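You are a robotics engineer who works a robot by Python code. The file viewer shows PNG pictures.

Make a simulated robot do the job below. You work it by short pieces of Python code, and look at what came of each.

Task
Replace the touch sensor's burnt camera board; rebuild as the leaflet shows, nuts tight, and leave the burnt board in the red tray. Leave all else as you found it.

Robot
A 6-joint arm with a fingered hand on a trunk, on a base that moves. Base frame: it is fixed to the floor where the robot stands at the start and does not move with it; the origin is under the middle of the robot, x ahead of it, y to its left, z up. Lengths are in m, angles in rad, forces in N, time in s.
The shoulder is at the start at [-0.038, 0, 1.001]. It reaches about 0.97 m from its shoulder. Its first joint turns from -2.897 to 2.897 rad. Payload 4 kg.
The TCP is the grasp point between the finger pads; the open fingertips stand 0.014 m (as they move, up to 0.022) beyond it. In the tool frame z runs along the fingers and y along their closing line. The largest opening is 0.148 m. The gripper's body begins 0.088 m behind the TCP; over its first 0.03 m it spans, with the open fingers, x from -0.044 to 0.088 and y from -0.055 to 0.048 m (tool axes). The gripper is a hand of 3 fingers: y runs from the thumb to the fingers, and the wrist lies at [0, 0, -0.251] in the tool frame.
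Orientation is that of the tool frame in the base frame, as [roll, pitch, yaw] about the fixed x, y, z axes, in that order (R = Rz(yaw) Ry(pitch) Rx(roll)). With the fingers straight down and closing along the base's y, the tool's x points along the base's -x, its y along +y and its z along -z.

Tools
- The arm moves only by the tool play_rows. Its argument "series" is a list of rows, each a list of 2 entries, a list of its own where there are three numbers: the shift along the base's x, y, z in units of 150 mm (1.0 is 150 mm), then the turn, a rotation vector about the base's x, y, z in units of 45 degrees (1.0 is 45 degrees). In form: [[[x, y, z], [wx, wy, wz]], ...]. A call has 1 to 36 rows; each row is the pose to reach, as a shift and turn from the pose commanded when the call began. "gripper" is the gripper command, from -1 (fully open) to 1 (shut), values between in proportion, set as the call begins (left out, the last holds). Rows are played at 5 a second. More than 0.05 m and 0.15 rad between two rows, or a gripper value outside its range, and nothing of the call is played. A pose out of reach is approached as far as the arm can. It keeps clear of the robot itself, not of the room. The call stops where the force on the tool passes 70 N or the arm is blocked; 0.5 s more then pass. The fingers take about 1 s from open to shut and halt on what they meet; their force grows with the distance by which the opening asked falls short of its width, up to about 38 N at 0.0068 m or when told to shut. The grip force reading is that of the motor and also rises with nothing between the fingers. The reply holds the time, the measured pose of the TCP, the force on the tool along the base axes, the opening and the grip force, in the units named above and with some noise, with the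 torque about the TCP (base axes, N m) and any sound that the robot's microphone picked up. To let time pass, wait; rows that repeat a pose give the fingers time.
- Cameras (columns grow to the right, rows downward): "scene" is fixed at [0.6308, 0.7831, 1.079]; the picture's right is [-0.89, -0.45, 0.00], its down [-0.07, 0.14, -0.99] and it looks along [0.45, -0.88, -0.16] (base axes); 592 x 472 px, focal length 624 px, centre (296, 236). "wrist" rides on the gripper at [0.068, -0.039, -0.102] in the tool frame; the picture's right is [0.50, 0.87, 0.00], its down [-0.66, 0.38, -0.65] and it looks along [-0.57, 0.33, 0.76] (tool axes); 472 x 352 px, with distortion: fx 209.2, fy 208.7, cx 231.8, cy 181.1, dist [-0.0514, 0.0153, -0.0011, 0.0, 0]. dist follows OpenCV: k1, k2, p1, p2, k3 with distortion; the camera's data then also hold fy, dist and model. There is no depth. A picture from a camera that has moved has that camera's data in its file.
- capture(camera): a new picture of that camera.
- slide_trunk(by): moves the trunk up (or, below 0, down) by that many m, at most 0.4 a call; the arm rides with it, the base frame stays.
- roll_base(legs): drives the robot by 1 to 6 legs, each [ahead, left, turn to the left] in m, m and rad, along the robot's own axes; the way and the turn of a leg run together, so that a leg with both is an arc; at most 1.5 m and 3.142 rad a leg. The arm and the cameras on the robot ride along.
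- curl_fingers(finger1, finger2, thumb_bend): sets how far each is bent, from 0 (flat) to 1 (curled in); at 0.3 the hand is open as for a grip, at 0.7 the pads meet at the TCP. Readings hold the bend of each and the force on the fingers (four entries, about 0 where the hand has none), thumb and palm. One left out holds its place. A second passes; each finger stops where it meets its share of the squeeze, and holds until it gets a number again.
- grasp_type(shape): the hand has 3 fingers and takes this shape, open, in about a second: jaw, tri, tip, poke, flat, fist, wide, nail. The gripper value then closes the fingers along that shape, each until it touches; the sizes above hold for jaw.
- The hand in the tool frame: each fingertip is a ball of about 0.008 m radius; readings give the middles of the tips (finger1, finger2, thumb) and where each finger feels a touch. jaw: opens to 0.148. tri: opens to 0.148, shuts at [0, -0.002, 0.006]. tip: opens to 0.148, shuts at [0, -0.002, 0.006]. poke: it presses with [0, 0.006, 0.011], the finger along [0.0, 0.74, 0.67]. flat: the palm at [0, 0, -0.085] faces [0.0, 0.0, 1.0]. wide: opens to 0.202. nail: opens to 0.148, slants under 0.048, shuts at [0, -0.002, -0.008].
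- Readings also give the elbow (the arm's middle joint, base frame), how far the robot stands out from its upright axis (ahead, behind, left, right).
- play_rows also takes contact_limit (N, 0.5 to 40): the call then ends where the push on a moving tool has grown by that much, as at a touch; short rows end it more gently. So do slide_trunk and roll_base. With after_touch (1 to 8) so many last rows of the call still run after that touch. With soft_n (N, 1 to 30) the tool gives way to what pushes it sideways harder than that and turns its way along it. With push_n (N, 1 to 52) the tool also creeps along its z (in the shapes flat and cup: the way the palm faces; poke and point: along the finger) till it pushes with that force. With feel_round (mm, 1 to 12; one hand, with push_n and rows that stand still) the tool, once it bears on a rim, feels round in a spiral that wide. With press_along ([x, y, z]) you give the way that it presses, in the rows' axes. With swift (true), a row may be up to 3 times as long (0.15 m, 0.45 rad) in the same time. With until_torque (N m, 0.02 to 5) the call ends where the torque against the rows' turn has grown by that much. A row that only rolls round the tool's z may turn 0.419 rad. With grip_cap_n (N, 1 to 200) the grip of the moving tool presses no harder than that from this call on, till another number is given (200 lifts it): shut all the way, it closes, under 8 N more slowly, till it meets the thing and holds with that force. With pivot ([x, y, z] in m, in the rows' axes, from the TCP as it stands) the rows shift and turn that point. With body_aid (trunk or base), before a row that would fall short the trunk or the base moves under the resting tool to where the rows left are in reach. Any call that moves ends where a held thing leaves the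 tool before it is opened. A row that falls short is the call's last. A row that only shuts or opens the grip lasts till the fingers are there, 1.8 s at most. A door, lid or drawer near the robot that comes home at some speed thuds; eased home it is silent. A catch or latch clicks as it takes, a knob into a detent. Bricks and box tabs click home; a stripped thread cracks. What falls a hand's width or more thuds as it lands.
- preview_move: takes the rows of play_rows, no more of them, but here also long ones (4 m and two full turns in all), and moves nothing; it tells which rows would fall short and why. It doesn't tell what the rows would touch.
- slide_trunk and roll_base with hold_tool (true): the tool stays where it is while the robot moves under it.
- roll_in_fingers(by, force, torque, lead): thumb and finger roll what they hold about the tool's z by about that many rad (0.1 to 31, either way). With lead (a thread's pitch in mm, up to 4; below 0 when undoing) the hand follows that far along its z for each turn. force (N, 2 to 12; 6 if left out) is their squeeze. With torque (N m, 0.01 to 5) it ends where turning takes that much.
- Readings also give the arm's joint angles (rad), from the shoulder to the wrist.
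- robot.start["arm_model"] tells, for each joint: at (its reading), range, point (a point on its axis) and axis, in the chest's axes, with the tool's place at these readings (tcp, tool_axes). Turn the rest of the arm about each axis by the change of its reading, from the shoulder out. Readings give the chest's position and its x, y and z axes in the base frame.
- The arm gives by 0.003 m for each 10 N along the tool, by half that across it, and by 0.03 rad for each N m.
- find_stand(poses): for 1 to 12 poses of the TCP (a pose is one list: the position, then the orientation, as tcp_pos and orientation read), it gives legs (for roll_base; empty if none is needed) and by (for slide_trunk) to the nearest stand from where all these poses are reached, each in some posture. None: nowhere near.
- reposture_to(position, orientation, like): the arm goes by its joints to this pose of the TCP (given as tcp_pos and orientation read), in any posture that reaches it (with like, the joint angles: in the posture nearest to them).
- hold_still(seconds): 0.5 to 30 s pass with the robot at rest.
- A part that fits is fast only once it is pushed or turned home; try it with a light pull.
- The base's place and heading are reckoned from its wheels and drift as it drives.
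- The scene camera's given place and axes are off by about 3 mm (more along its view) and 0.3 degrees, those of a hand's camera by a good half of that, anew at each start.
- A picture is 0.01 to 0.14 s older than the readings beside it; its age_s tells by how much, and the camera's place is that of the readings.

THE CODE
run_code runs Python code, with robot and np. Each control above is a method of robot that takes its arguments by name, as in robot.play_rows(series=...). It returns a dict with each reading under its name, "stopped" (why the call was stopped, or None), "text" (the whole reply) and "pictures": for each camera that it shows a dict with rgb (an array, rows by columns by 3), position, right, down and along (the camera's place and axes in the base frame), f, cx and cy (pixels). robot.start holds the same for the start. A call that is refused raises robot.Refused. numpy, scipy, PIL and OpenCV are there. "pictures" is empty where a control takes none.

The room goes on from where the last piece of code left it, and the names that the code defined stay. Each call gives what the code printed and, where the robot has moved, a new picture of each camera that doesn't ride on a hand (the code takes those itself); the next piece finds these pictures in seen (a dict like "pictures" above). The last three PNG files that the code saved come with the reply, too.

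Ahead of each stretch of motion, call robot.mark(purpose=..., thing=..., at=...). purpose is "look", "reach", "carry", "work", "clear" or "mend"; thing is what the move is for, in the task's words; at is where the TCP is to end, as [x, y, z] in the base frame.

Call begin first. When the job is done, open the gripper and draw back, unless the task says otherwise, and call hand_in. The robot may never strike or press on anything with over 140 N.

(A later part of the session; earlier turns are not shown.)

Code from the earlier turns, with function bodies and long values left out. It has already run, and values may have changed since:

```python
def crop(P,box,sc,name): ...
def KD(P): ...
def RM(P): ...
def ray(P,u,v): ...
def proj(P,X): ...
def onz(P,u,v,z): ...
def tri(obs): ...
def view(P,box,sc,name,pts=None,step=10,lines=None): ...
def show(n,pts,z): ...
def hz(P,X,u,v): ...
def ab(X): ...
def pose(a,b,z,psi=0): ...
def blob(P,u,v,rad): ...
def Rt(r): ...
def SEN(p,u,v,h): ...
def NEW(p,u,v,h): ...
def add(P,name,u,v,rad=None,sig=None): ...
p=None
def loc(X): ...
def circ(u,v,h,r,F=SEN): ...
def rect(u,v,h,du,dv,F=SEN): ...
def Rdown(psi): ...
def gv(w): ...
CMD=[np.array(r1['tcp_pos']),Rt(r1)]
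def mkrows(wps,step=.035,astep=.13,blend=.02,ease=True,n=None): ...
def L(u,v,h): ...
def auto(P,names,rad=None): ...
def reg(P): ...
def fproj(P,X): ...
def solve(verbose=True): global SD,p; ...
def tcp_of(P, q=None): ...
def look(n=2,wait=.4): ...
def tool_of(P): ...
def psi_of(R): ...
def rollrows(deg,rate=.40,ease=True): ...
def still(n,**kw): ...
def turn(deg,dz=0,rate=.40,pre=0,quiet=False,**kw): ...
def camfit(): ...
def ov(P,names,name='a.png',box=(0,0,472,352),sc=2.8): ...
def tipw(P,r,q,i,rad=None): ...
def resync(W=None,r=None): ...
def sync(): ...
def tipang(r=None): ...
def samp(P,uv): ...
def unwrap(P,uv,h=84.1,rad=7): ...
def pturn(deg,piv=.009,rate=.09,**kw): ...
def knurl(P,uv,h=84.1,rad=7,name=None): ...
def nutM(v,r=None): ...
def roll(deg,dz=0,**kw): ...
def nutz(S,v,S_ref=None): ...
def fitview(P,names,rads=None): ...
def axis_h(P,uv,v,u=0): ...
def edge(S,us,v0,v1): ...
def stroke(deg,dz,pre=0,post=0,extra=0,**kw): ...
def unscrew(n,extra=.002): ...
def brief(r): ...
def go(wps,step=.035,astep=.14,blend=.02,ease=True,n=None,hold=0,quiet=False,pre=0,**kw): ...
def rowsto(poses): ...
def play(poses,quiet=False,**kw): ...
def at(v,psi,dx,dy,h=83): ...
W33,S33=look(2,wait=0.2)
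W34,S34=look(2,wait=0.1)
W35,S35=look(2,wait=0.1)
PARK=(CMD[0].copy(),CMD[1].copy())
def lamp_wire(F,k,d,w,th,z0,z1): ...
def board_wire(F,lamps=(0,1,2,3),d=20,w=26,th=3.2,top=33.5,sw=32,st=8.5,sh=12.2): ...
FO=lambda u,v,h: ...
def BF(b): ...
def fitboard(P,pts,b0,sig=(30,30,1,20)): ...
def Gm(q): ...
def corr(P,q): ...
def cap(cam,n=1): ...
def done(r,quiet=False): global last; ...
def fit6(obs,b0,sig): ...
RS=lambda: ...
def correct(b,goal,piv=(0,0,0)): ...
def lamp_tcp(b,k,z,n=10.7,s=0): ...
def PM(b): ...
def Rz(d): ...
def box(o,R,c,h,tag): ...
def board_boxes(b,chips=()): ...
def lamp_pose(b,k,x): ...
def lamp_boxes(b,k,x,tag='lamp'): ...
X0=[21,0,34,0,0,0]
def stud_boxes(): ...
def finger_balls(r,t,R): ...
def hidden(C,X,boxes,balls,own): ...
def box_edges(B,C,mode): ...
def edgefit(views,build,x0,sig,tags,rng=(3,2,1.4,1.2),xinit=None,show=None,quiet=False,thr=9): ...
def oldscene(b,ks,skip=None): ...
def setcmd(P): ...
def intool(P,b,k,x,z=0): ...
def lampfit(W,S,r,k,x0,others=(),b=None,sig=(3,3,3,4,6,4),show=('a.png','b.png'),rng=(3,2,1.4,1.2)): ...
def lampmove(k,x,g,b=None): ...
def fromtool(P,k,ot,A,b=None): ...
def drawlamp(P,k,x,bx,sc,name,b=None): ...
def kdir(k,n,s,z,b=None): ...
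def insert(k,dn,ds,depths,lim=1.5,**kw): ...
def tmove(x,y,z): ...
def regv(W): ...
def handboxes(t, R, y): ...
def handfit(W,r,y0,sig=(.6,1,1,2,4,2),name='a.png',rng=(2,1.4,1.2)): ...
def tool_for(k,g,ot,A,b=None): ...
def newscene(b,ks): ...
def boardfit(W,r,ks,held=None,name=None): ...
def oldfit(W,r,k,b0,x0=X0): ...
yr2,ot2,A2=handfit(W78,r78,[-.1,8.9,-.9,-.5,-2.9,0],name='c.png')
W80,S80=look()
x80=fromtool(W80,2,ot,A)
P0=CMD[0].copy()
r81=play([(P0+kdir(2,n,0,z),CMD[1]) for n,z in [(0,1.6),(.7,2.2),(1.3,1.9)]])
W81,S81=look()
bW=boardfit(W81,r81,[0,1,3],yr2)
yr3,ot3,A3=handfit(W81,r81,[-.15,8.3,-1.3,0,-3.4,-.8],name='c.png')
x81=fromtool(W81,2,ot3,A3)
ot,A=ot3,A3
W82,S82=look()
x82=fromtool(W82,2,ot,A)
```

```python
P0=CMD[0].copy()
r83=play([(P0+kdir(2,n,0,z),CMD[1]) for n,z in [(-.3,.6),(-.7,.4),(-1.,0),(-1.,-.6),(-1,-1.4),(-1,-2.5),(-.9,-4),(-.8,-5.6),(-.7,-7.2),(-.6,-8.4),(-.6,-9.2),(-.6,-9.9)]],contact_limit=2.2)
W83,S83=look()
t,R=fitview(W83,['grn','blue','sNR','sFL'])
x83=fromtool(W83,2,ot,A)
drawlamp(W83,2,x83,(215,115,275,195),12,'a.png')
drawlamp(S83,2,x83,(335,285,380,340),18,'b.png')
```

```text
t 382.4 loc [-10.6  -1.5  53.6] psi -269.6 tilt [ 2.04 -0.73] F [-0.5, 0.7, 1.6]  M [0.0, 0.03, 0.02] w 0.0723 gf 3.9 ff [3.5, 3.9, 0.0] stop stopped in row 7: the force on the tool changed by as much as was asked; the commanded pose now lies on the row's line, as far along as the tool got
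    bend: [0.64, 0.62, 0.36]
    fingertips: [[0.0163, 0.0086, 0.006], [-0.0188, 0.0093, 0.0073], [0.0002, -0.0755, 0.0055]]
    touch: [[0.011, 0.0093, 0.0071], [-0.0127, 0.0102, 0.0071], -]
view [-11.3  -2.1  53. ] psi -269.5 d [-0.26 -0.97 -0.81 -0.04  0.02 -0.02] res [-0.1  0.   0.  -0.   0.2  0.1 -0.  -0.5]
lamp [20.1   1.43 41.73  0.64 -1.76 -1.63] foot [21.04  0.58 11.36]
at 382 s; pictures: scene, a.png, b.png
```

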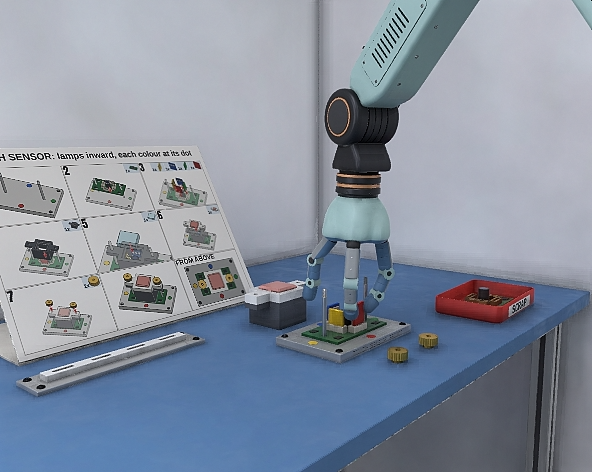

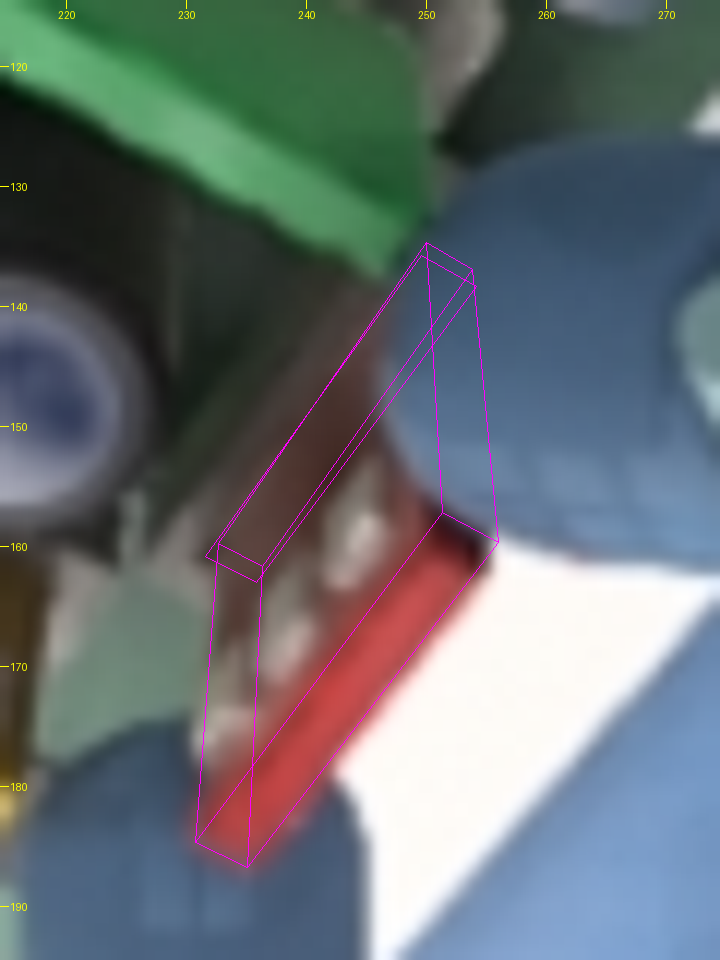

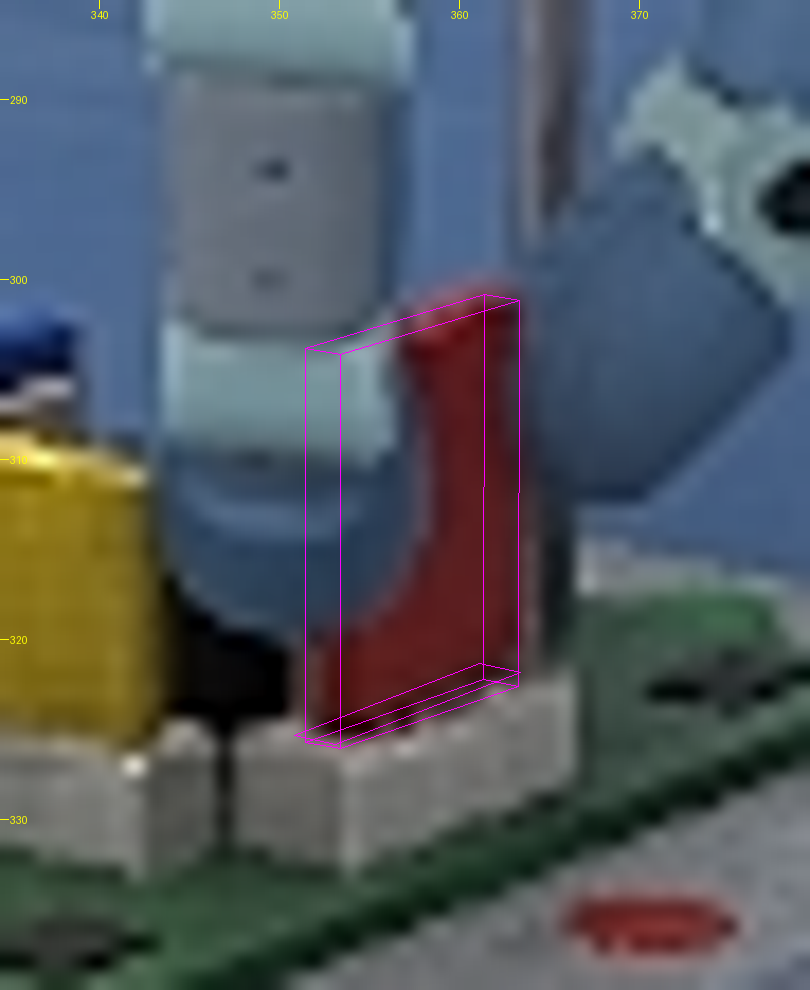

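```python
P0=CMD[0].copy()
r84=play([(P0+kdir(2,n,s,z),CMD[1]) for n,s,z in [(0,-.4,.4),(0,-.9,.3),(0,-1.3,0),(0,-1.4,-.6),(0,-1.4,-1.4),(0,-1.3,-2.5),(.1,-1.2,-4),(.2,-1.1,-5.6),(.3,-1.1,-7.2),(.4,-1.1,-8.3),(.4,-1.1,-9.1),(.4,-1.1,-9.7)]],contact_limit=2.2)
W84,S84=look()
t,R=fitview(W84,['grn','blue','sNR','sFL'])
x84=fromtool(W84,2,ot,A)
drawlamp(W84,2,x84,(215,115,275,195),12,'a.png')
drawlamp(S84,2,x84,(335,285,380,340),18,'b.png')
```

```text
t 384.9 loc [-11.4   0.2  44.6] psi -269.4 tilt [ 2.15 -0.75] F [-0.4, -0.1, 2.6]  M [-0.03, 0.0, -0.02] w 0.0729 gf 3.5 ff [3.6, 3.6, 0.0] stop None
    bend: [0.63, 0.63, 0.36]
    fingertips: [[0.0186, 0.0097, 0.0065], [-0.0188, 0.0093, 0.0073], [0.0002, -0.0755, 0.0055]]
    touch: [[0.012, 0.0097, 0.0065], [-0.0126, 0.0098, 0.0072], -]
view [-11.9  -0.5  44.3] psi -269.5 d [ 0.65 -0.78 -0.22 -0.03  0.   -0.03] res [-0.1 -0.  -0.   0.1  0.1  0.1 -0.1 -0.4]
lamp [20.64 -0.09 33.08  0.67 -1.83 -1.63] foot [21.62 -0.94  2.71]
at 385 s; pictures: scene, a.png, b.png
```

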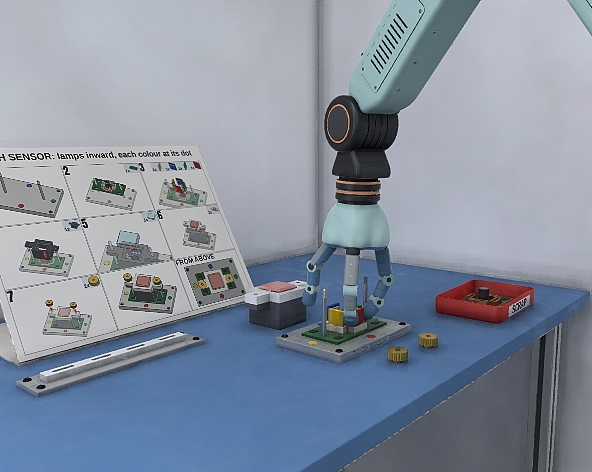

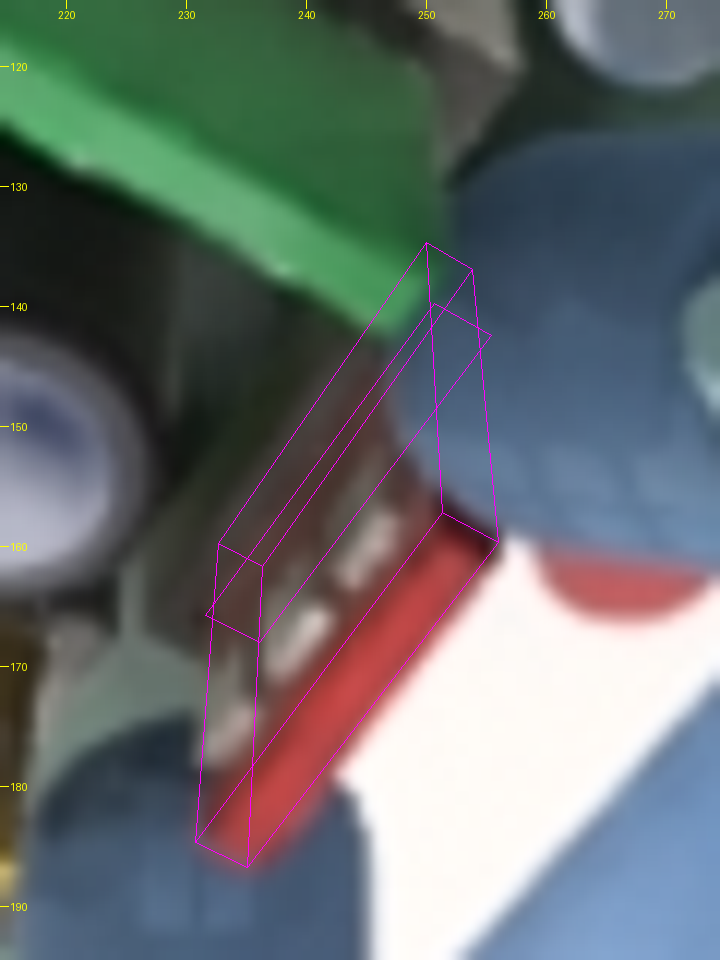

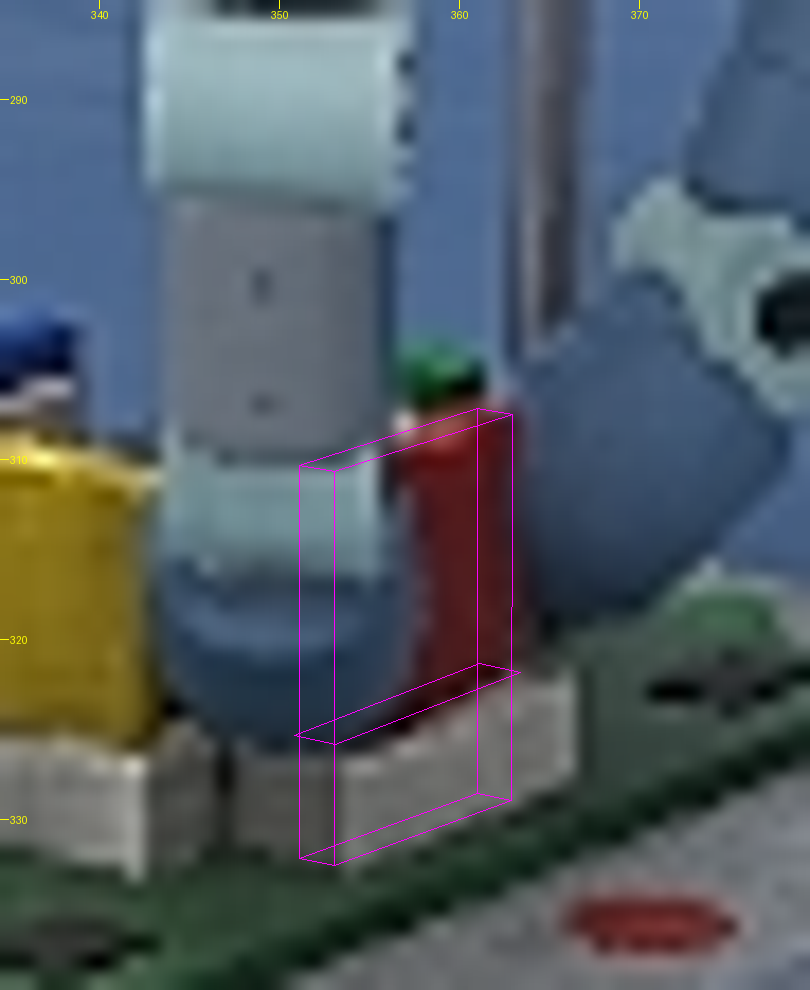

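```python
LEFT=[]
setcmd(W84)
robot.mark(purpose='reach',thing='housing with its clear block and cap',at=[float(a) for a in PARK[0]])
print(loc(PARK[0]),psi_of(PARK[1]))
lp=loc(PARK[0])
wps=[(L(-12,-.5,70),CMD[1]),(L(-12,-.5,112),Rdown(-269.5)),(L(30,0,122),Rdown(-195)),(L(85,0,118),Rdown(-125)),(L(lp[0],lp[1],100),Rdown(-90)),(L(lp[0],lp[1],76),Rdown(-90))]
rows=mkrows(wps,.035,.145,.02,True,None); print(len(rows))
pv=robot.preview_move(series=rows); print(pv['text'][:300])
r85=go(wps,astep=.145,pre=2,gripper=gv(.088))
W85,S85=look(); regv(W85)
view(S85,(290,270,410,370),8,'a.png')
view(W85,(0,0,472,352),2,'b.png',step=0)
view(W33,(0,0,472,352),2,'c.png',step=0)
```

```text
[127.0551   0.19    32.5446] -89.92788650021691
30
every row is in reach
fingertips at the last pose, as now bent (base frame): [[1.1, -0.016, 0.869], [1.091, -0.052, 0.869], [1.012, -0.012, 0.87]]
t 393.1 loc [128.7   1.5  76.3] psi -89.9 tilt [-0.28 -0.05] F [-1.6, 0.3, -0.8]  M [0.01, -0.02, -0.03] w 0.0892 gf 0.0 ff [0.0, 0.1, 0.1] stop None
    bend: [0.46, 0.46, 0.46]
    fingertips: [[0.0447, 0.0256, 0.0058], [-0.0451, 0.0259, 0.0057], [-0.0004, -0.0522, 0.0057]]
at 393 s; pictures: scene, a.png, b.png, c.png
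```

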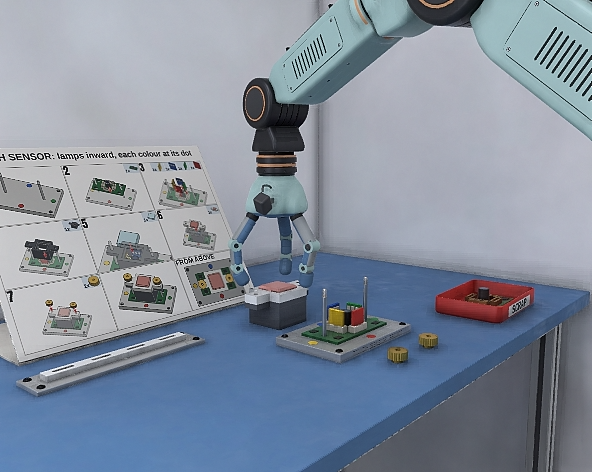

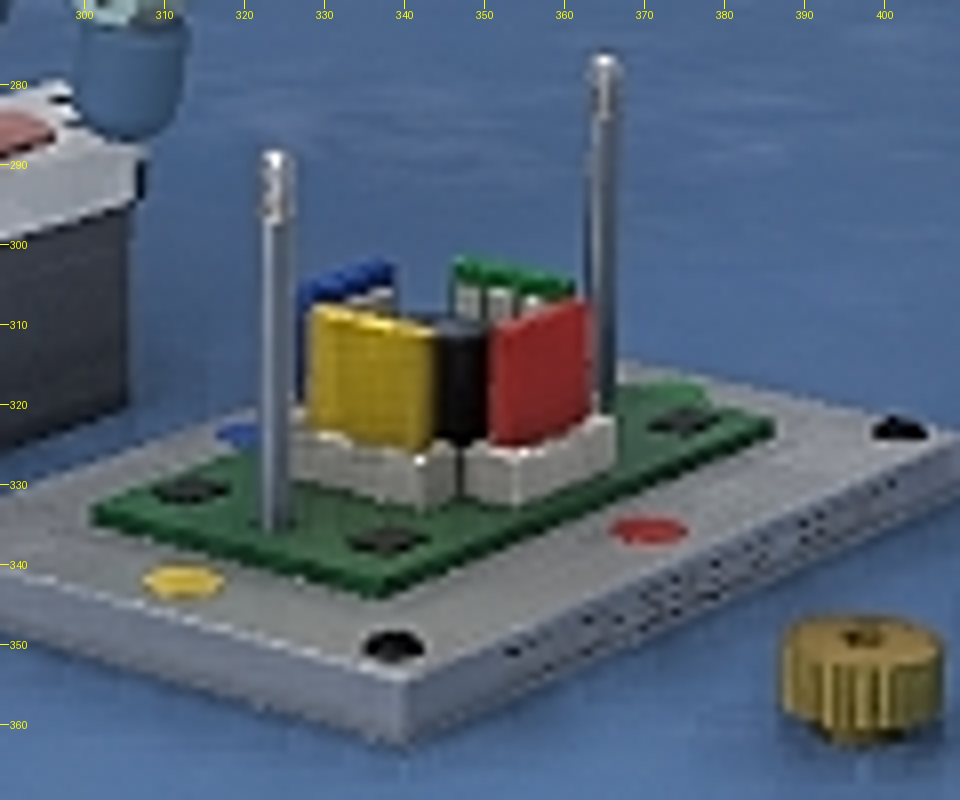

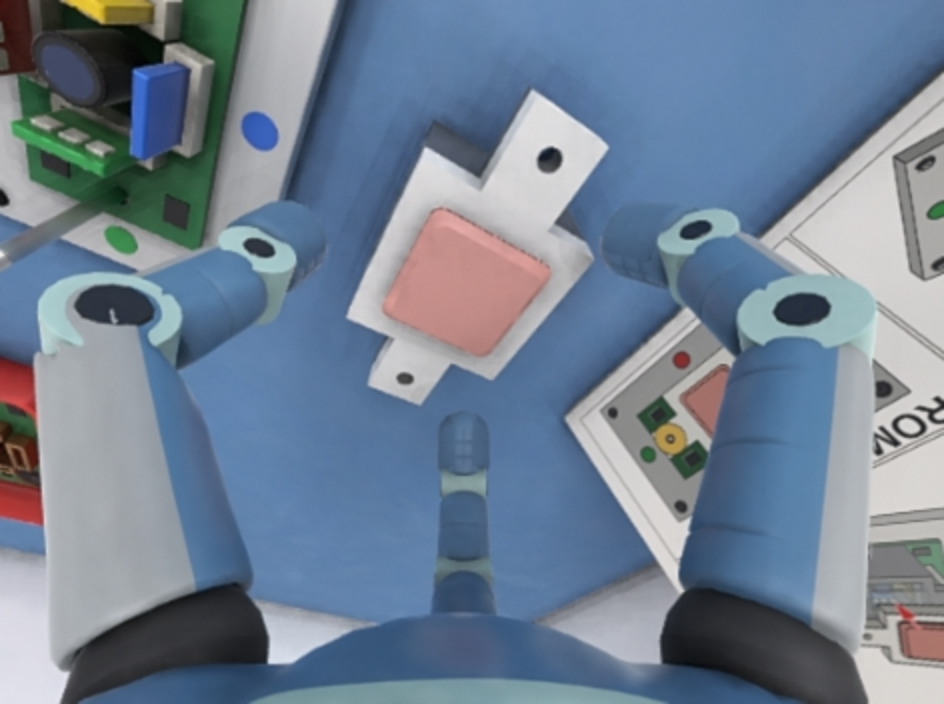

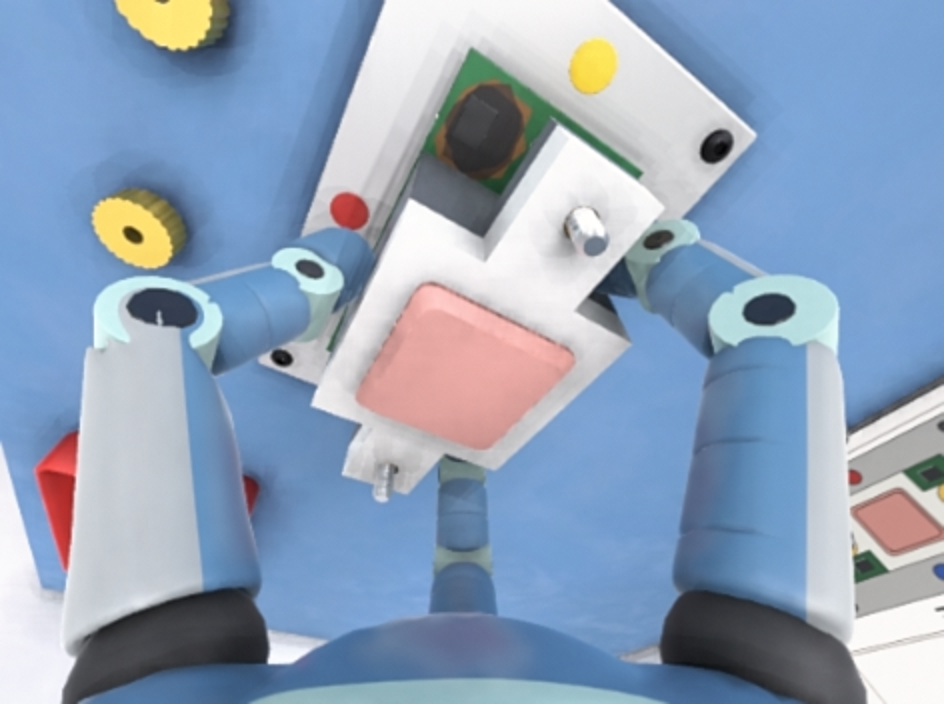

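```python
Q=corr(S85,p); Ls=[]
for k in range(4):
    B=lamp_boxes([.5,-.2,12.1,0],k,X0)[0]
    K=lambda a,b_,c:proj(Q,B['c']+B['R']@(B['h']*[a,b_,c]))[0]
    Ls.append([K(a,b_,1) for a,b_ in ((1,1),(1,-1),(-1,-1),(-1,1),(1,1))])
view(S85,(318,292,372,338),18,'a.png',lines=Ls)
def locpts(P,pts,h):
    Q=corr(P,p); return np.array([loc(onz(Q,u/2-.5,v/2-.5,L(0,0,h)[2])) for u,v in pts])
a=locpts(W33,[(555,121),(664,208),(485,261),(575,311),(413,199),(628,340),(311,404),(497,470),(343,473),(408,494)],70)
b=locpts(W85,[(533,89),(608,146),(481,190),(550,229),(425,146),(593,260),(346,317),(493,380),(367,384),(420,405),(549.5,159.5),(405,378.5)],54.6)
print(np.c_[a[:,:2],b[:10,:2],b[:10,:2]-a[:,:2]].round(1)); print(b[10:].round(1))
print(loc(tool_of(W33)[0]).round(1),psi_of(tool_of(W33)[1]),loc(tool_of(W85)[0]).round(1))
view(W34,(0,0,472,352),2,'b.png',step=0); view(W35,(0,0,472,352),2,'c.png',step=0)
```

```text
[[-15.5  59.5 110.1  61.8 125.6   2.3]
 [ 12.   58.5 135.2  61.4 123.2   2.9]
 [-11.8  31.1 112.   34.  123.8   2.9]
 [ 12.6  31.  136.1  34.7 123.5   3.7]
 [-30.5  35.2  92.9  36.4 123.4   1.1]
 [ 29.4  31.  154.3  33.5 125.    2.5]
 [-30.5 -30.2  93.8 -27.6 124.4   2.6]
 [ 31.4 -30.2 155.3 -27.1 123.9   3.1]
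 [-11.6 -57.6 112.5 -54.9 124.1   2.7]
 [ 12.4 -58.1 136.6 -55.1 124.1   3.1]]
[[123.8  50.5  54.6]
 [124.6 -44.2  54.6]]
[ 1.8 -1.1 48.6] -89.76554959585411 [125.7   0.9  75.2]
at 393 s; pictures: a.png, b.png, c.png
```

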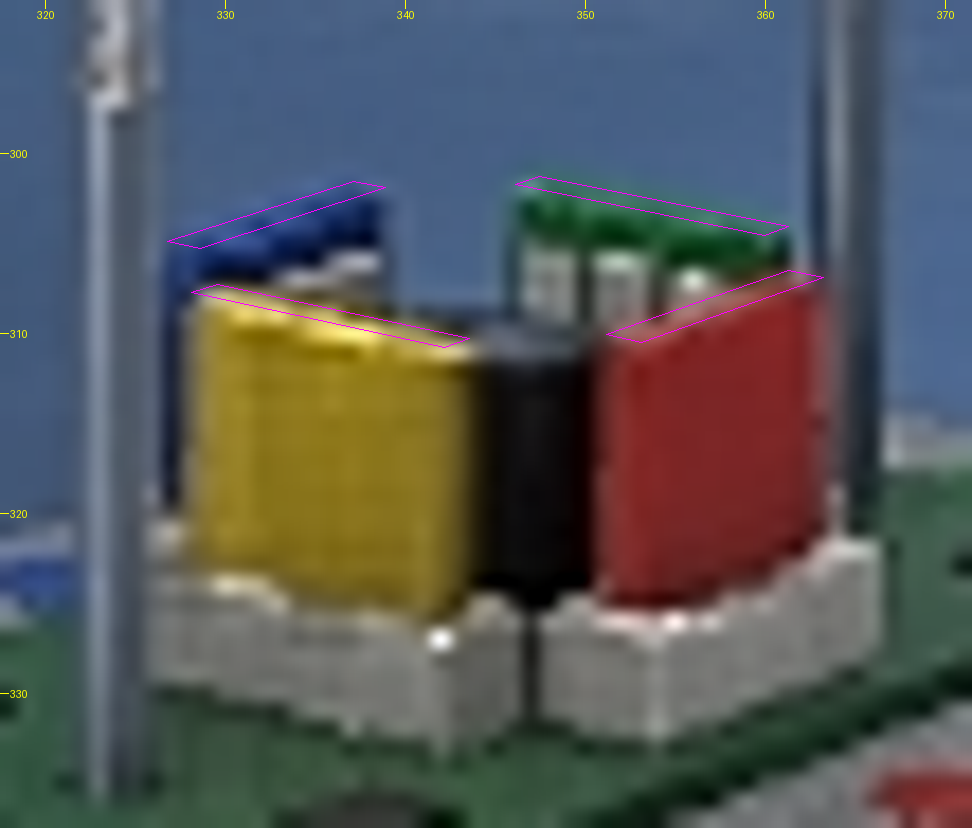

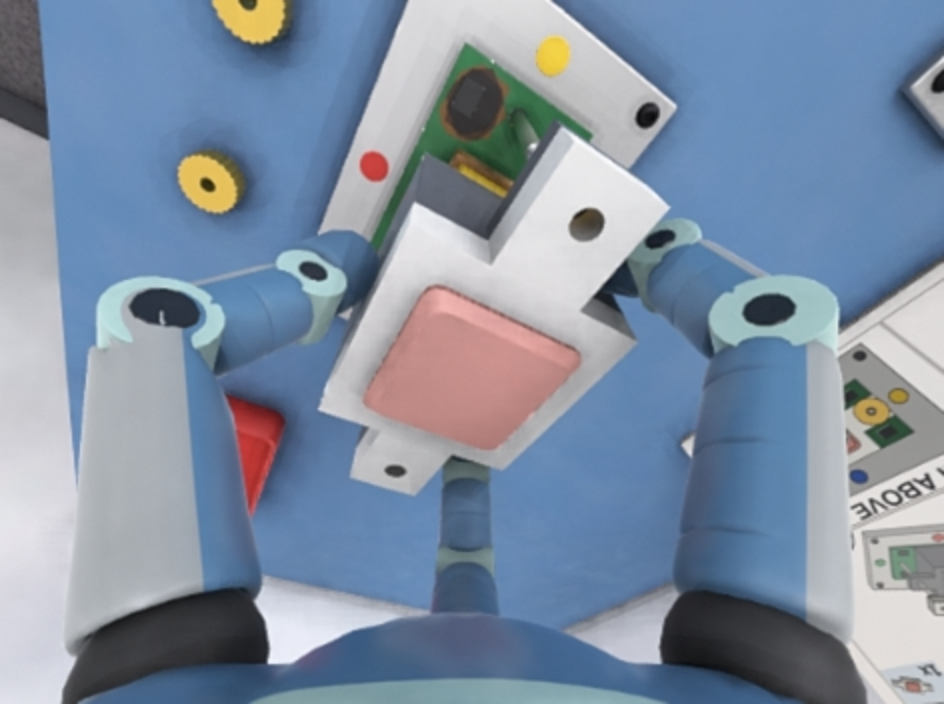

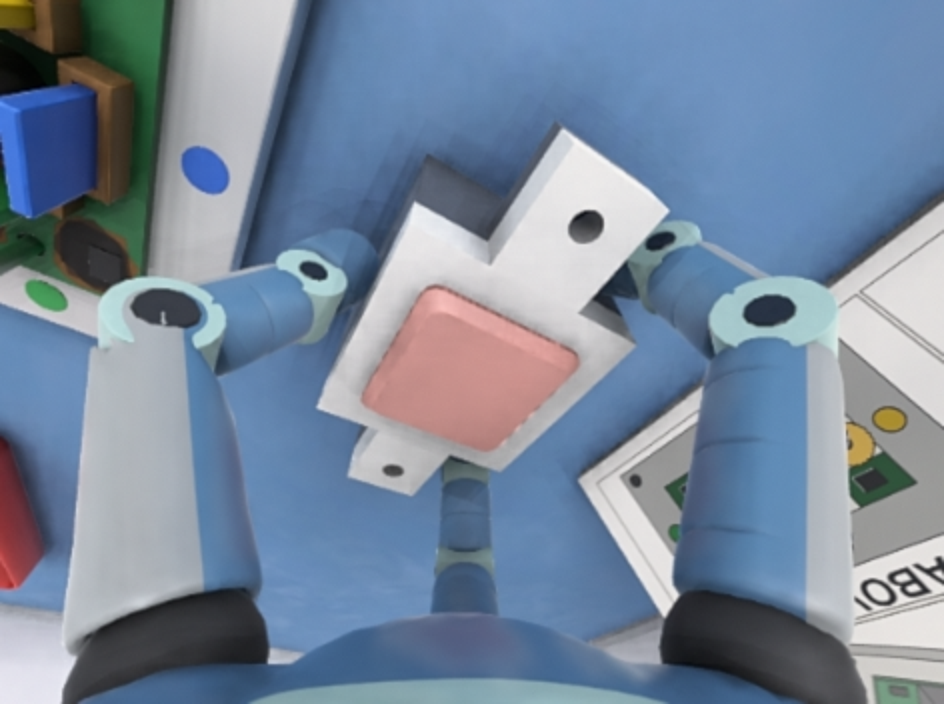

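```python
l0=loc(CMD[0])
r86=go([(L(l0[0],l0[1]+.6,l0[2]-42.8),Rdown(-90))],step=.012,contact_limit=4)
if not r86['stopped']:
    r87=still(7,gripper=1,grip_cap_n=10)
W87,S87=look(); regv(W87)
view(W87,(0,0,472,352),2,'b.png',step=0)
view(S87,(230,250,340,350),9,'a.png')
```

```text
t 395.3 loc [127.9   1.   31.8] psi -89.9 tilt [-0.17 -0.08] F [-0.3, -0.1, 0.0]  M [-0.01, 0.01, 0.03] w 0.0892 gf 0.1 ff [0.0, 0.0, 0.0] stop None
    bend: [0.46, 0.46, 0.46]
    fingertips: [[0.0447, 0.0256, 0.0058], [-0.0451, 0.0259, 0.0057], [-0.0004, -0.0522, 0.0057]]
t 398.1 loc [127.8   1.   31.6] psi -89.9 tilt [-0.17 -0.08] F [-0.4, -0.8, 0.0] [0.05, -0.17, 0.04] M [-0.03, -0.01, -0.02] w 0.0638 gf 9.7 ff [7.1, 7.4, 7.1] stop None
    bend: [0.51, 0.52, 0.54]
    fingertips: [[0.0368, 0.0207, 0.0059], [-0.0349, 0.0211, 0.006], [-0.0008, -0.036, 0.0043]]
    touch: [[0.0318, 0.0209, 0.0055], [-0.0302, 0.02, 0.0053], [0.0005, -0.0309, 0.0056]]
at 398 s; pictures: scene, b.png, a.png
```

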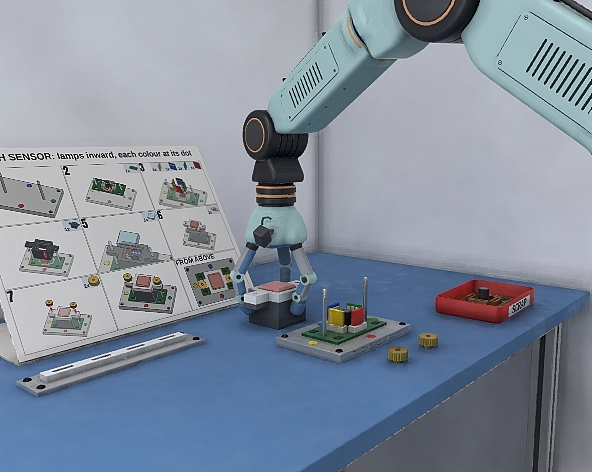

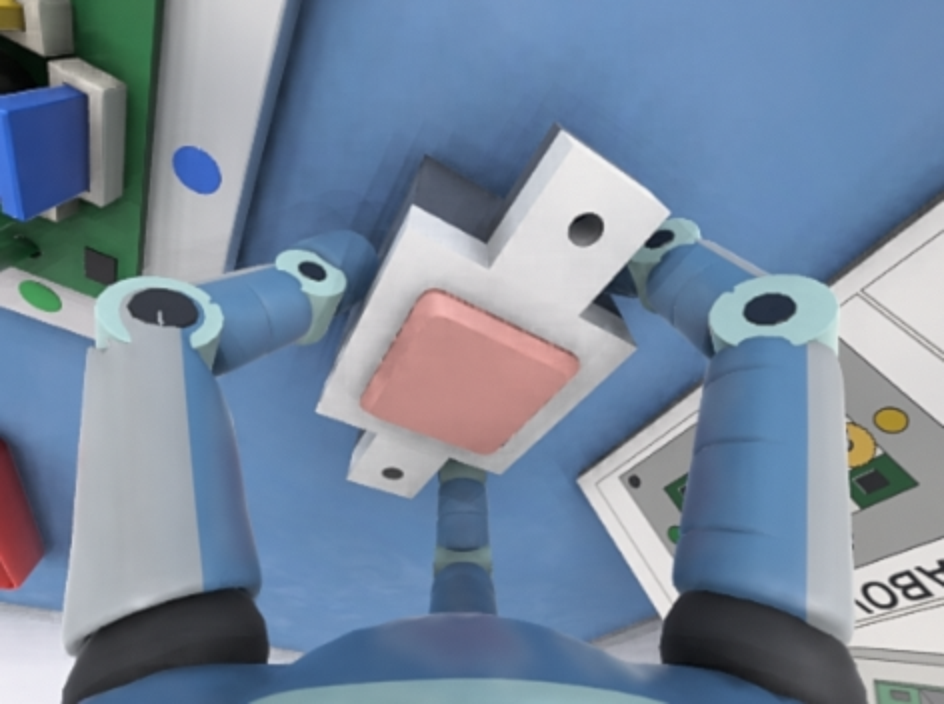

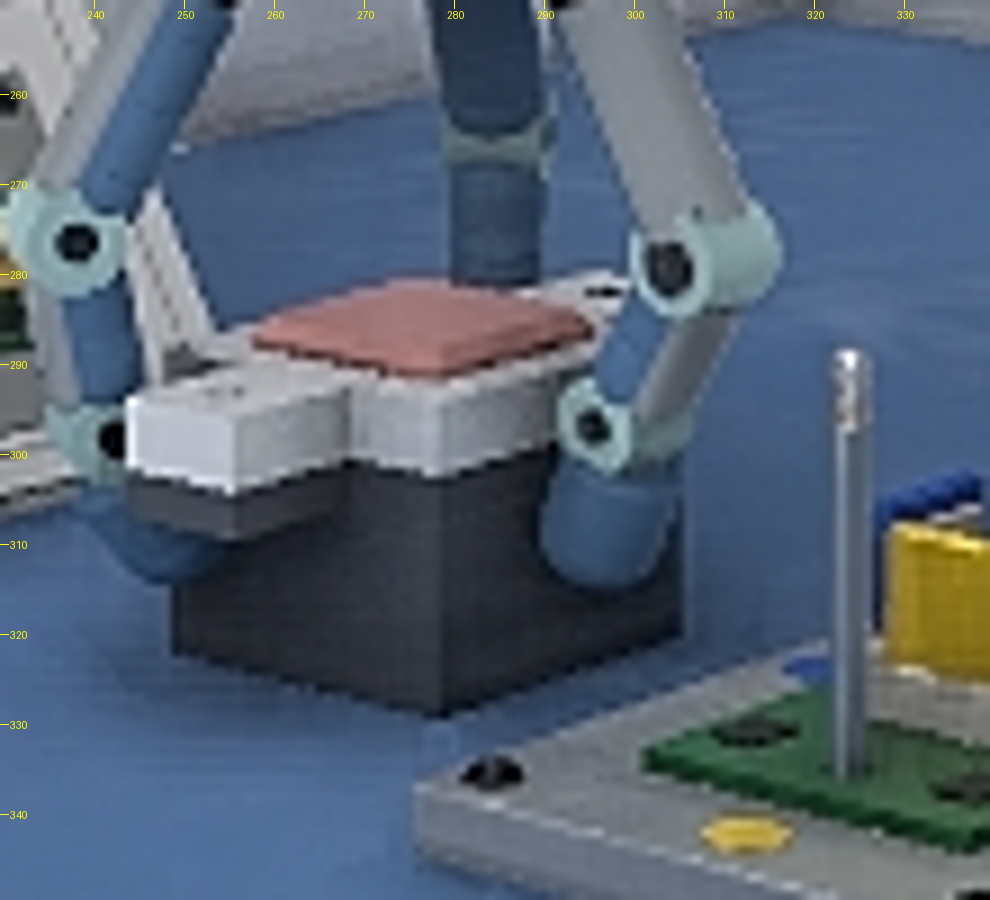

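```python
robot.mark(purpose='carry',thing='housing with its clear block and cap',at=[float(a) for a in L(1.8,-.8,48)])
l0=loc(CMD[0])
wps=[(L(l0[0],l0[1],75),Rdown(-90)),(L(l0[0]-15,l0[1],102),Rdown(-90)),(L(1.0,-1.,102),Rdown(-90)),(L(1.0,-1.,90),Rdown(-90))]
r88=go(wps,step=.022,blend=.015)
W88,S88=look()
view(W88,(0,0,472,352),2,'b.png',step=0)
view(S88,(290,240,410,360),8,'a.png')
```

```text
t 400.6 loc [ 4.2 -1.  89.3] psi -89.9 tilt [-0.17 -0.08] F [-0.8, 0.1, -2.2]  M [-0.01, 0.02, 0.0] w 0.0638 gf 10.3 ff [7.8, 7.4, 7.3] stop None
    bend: [0.52, 0.52, 0.54]
    fingertips: [[0.0368, 0.0207, 0.0059], [-0.0349, 0.0211, 0.006], [0.0001, -0.0372, 0.005]]
    touch: [[0.0321, 0.0194, 0.0064], [-0.0293, 0.0195, 0.0044], [0.0003, -0.0317, 0.0051]]
at 401 s; pictures: scene, b.png, a.png
```

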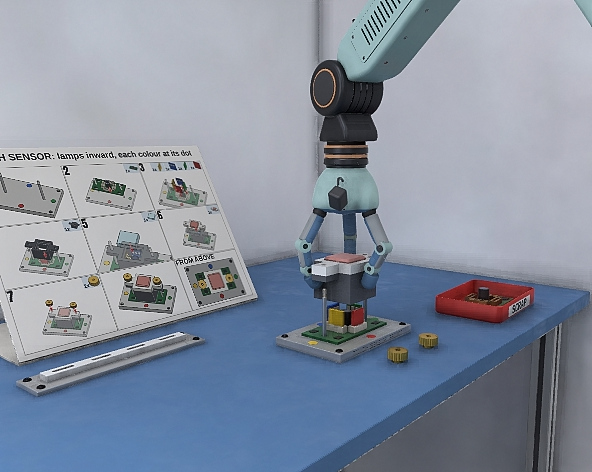

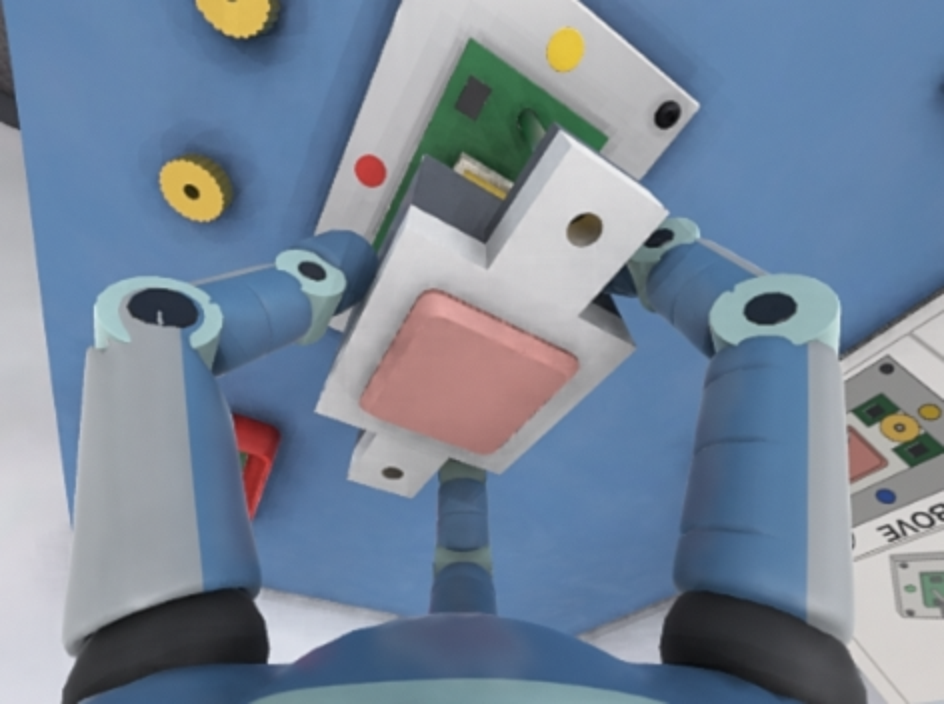

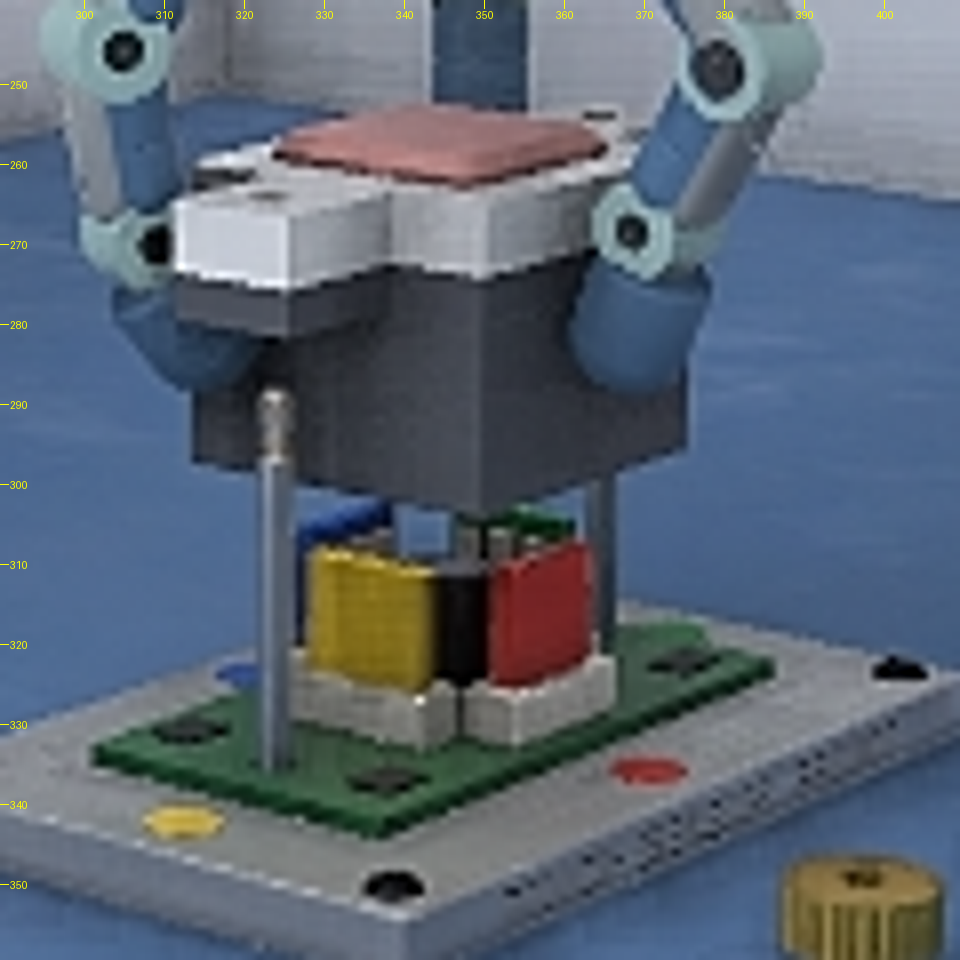

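```python
t,R=fitview(W88,['red','yel','sFL'])
def stack_boxes(b,d=(30.6,30.6,12.1,58.3,32,40,54.6)):
    o,R=PM(b); a,c,e,f,h1,h2,h3=d
    B=[box(o,R,(0,0,h2/2),(a,c,h2/2),'hou'),box(o,R,(0,0,(h2+h3)/2),(a,c,(h3-h2)/2),'cap')]
    for s in (1,-1):
        B+=[box(o,R,(0,s*(c+f)/2,(h1+h2)/2),(e,(f-c)/2,(h2-h1)/2),'hou'),box(o,R,(0,s*(c+f)/2,(h3+h2)/2),(e,(f-c)/2,(h3-h2)/2),'cap')]
    B.append(box(o,R,(0,0,h3+1.5),(21,21,1.5),'gel'))
    return B
D0=np.array((30.6,30.6,12.1,58.3,32,40,54.6))
TG={'hou':'all','cap':'all'}
x=edgefit([(W88,r88),(S88,r88)],lambda x:stack_boxes(list(x[:6]),x[6:])+stud_boxes(),np.r_[1.5,0,57.5,0,0,0,D0],[3,3,3,2,2,2]+[.7]*7,TG,show=['a.png','b.png'])
SB=x[:6]; D1=x[6:]
```

```text
view [ 2.5 -1.9 89.3] psi -89.9 d [ 0.81 -0.9   0.83 -0.02 -0.02 -0.01] res [-0.1 -0.  -0.   0.1  0.2  0.1]
fit [ 1.79 -0.74 58.86  0.49  0.76  0.86 30.6  30.52 12.1  58.22 32.69 40.03 53.67] ± [0.07 0.07 0.37 0.05 0.08 0.1  0.7  0.51 0.7  0.51 0.36 0.7  0.24] n 667 med px 0.24
at 401 s; pictures: a.png, b.png
```

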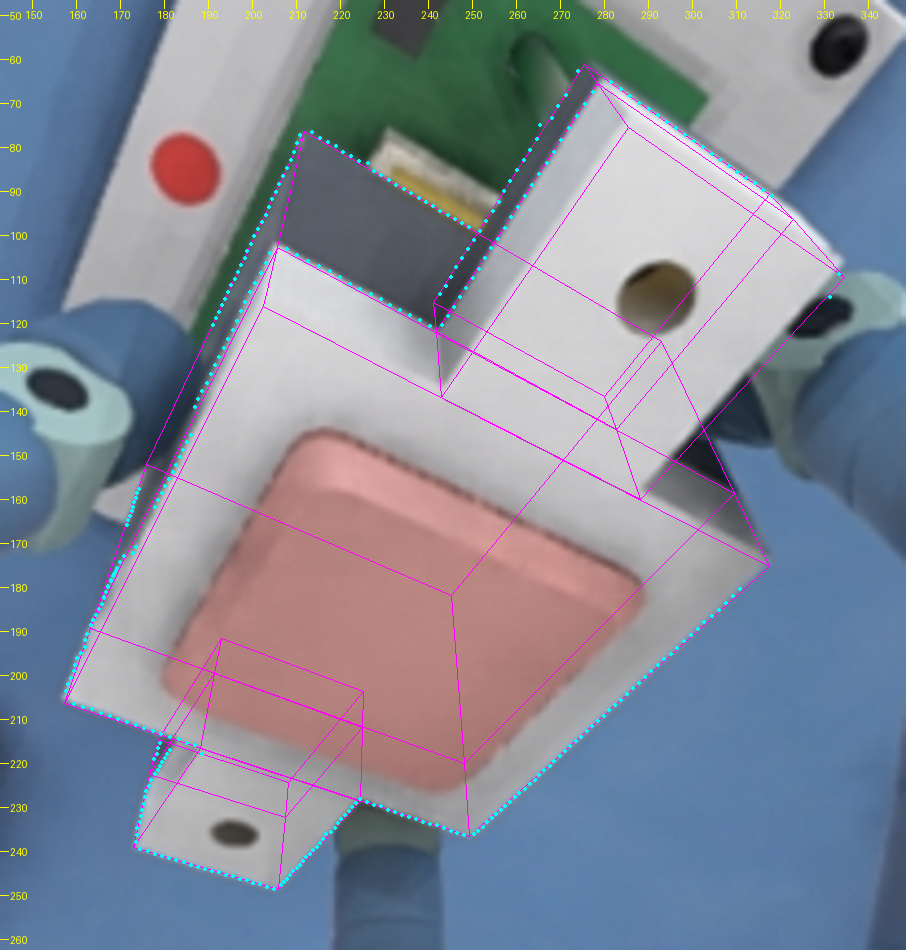

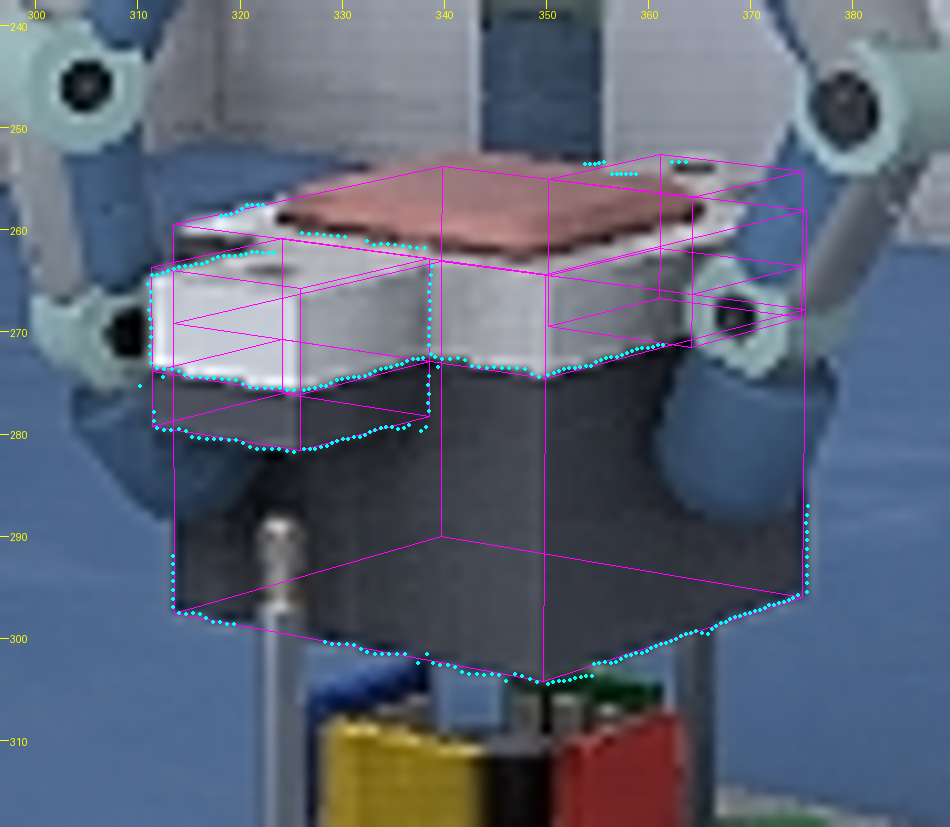

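```python
def holes(W,h):
    Q=corr(W,p); out=[]
    for (u,v,rad) in ((292,114.5,11.5),(196,236,7.5)):
        a,b_=blob(W,u,v,rad); out.append(loc(onz(Q,a,b_,L(0,0,h)[2])))
    out=np.array(out); d=out[0]-out[1]
    print('holes',out.round(2).tolist(),'mid',out.mean(0)[:2].round(2),'yaw %.2f'%np.degrees(np.arctan2(-d[0],d[1])),'dist %.1f'%np.linalg.norm(d)); return out
holes(W88,SB[2]+54.2)
setcmd(W88)
b_now=[2.2,-1.1,SB[2]+32.7,.45,.5,.5]
tg=correct(b_now,[0,0,82.8,0,0,0]); print(loc(tg[0]).round(1))
r89=go([tg],n=3,contact_limit=3)
W89,S89=look()
t,R=fitview(W89,['red','yel','sFL'])
def stackfit(W,S,r,b0,show=('a.png','b.png')):
    x=edgefit([(W,r),(S,r)],lambda x:stack_boxes(list(x),D1)+stud_boxes(),b0,[2,2,2,1,1,1],TG,show=list(show))
    print(' ear bottom centre',loc(BF(x)(0,0,32.7)).round(2),'L',loc(BF(x)(0,48,32.7)).round(2),'R',loc(BF(x)(0,-48,32.7)).round(2)); holes(W,x[2]+54.2); return x
SB=stackfit(W89,S89,r89,[0,0,50.1,0,0,0])
```

```text
holes [[1.36, 46.97, 113.06], [2.25, -46.85, 113.06]] mid [1.81 0.06] yaw 0.55 dist 93.8
[ 0.4 -0.8 80.6]
t 401.7 loc [ 1.  -0.4 81.4] psi -90.4 tilt [ 0.06 -0.61] F [0.2, -0.6, -1.1]  M [-0.01, -0.01, 0.01] w 0.0636 gf 10.0 ff [7.9, 7.5, 7.3] stop None
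    bend: [0.52, 0.52, 0.54]
    fingertips: [[0.0366, 0.0195, 0.0053], [-0.0349, 0.0211, 0.006], [0.0001, -0.0372, 0.005]]
    touch: [[0.0319, 0.0206, 0.0058], [-0.0297, 0.0209, 0.0049], [0.0, -0.0309, 0.0054]]
view [-0.7 -0.4 81.1] psi -90.4 d [ 0.57 -0.18  0.23 -0.   -0.02 -0.01] res [ 0.  -0.1 -0.   0.   0.1  0.1]
fit [-1.19  0.28 50.16 -0.07  0.17  0.28] ± [0.09 0.06 0.06 0.07 0.07 0.14] n 686 med px 0.28
 ear bottom centre [-1.03  0.19 82.86] L [-0.97 48.19 83.01] R [ -1.09 -47.81  82.72]
holes [[-1.55, 48.35, 104.36], [-1.35, -46.22, 104.36]] mid [-1.45  1.07] yaw 0.12 dist 94.6
at 402 s; pictures: scene, a.png, b.png
```

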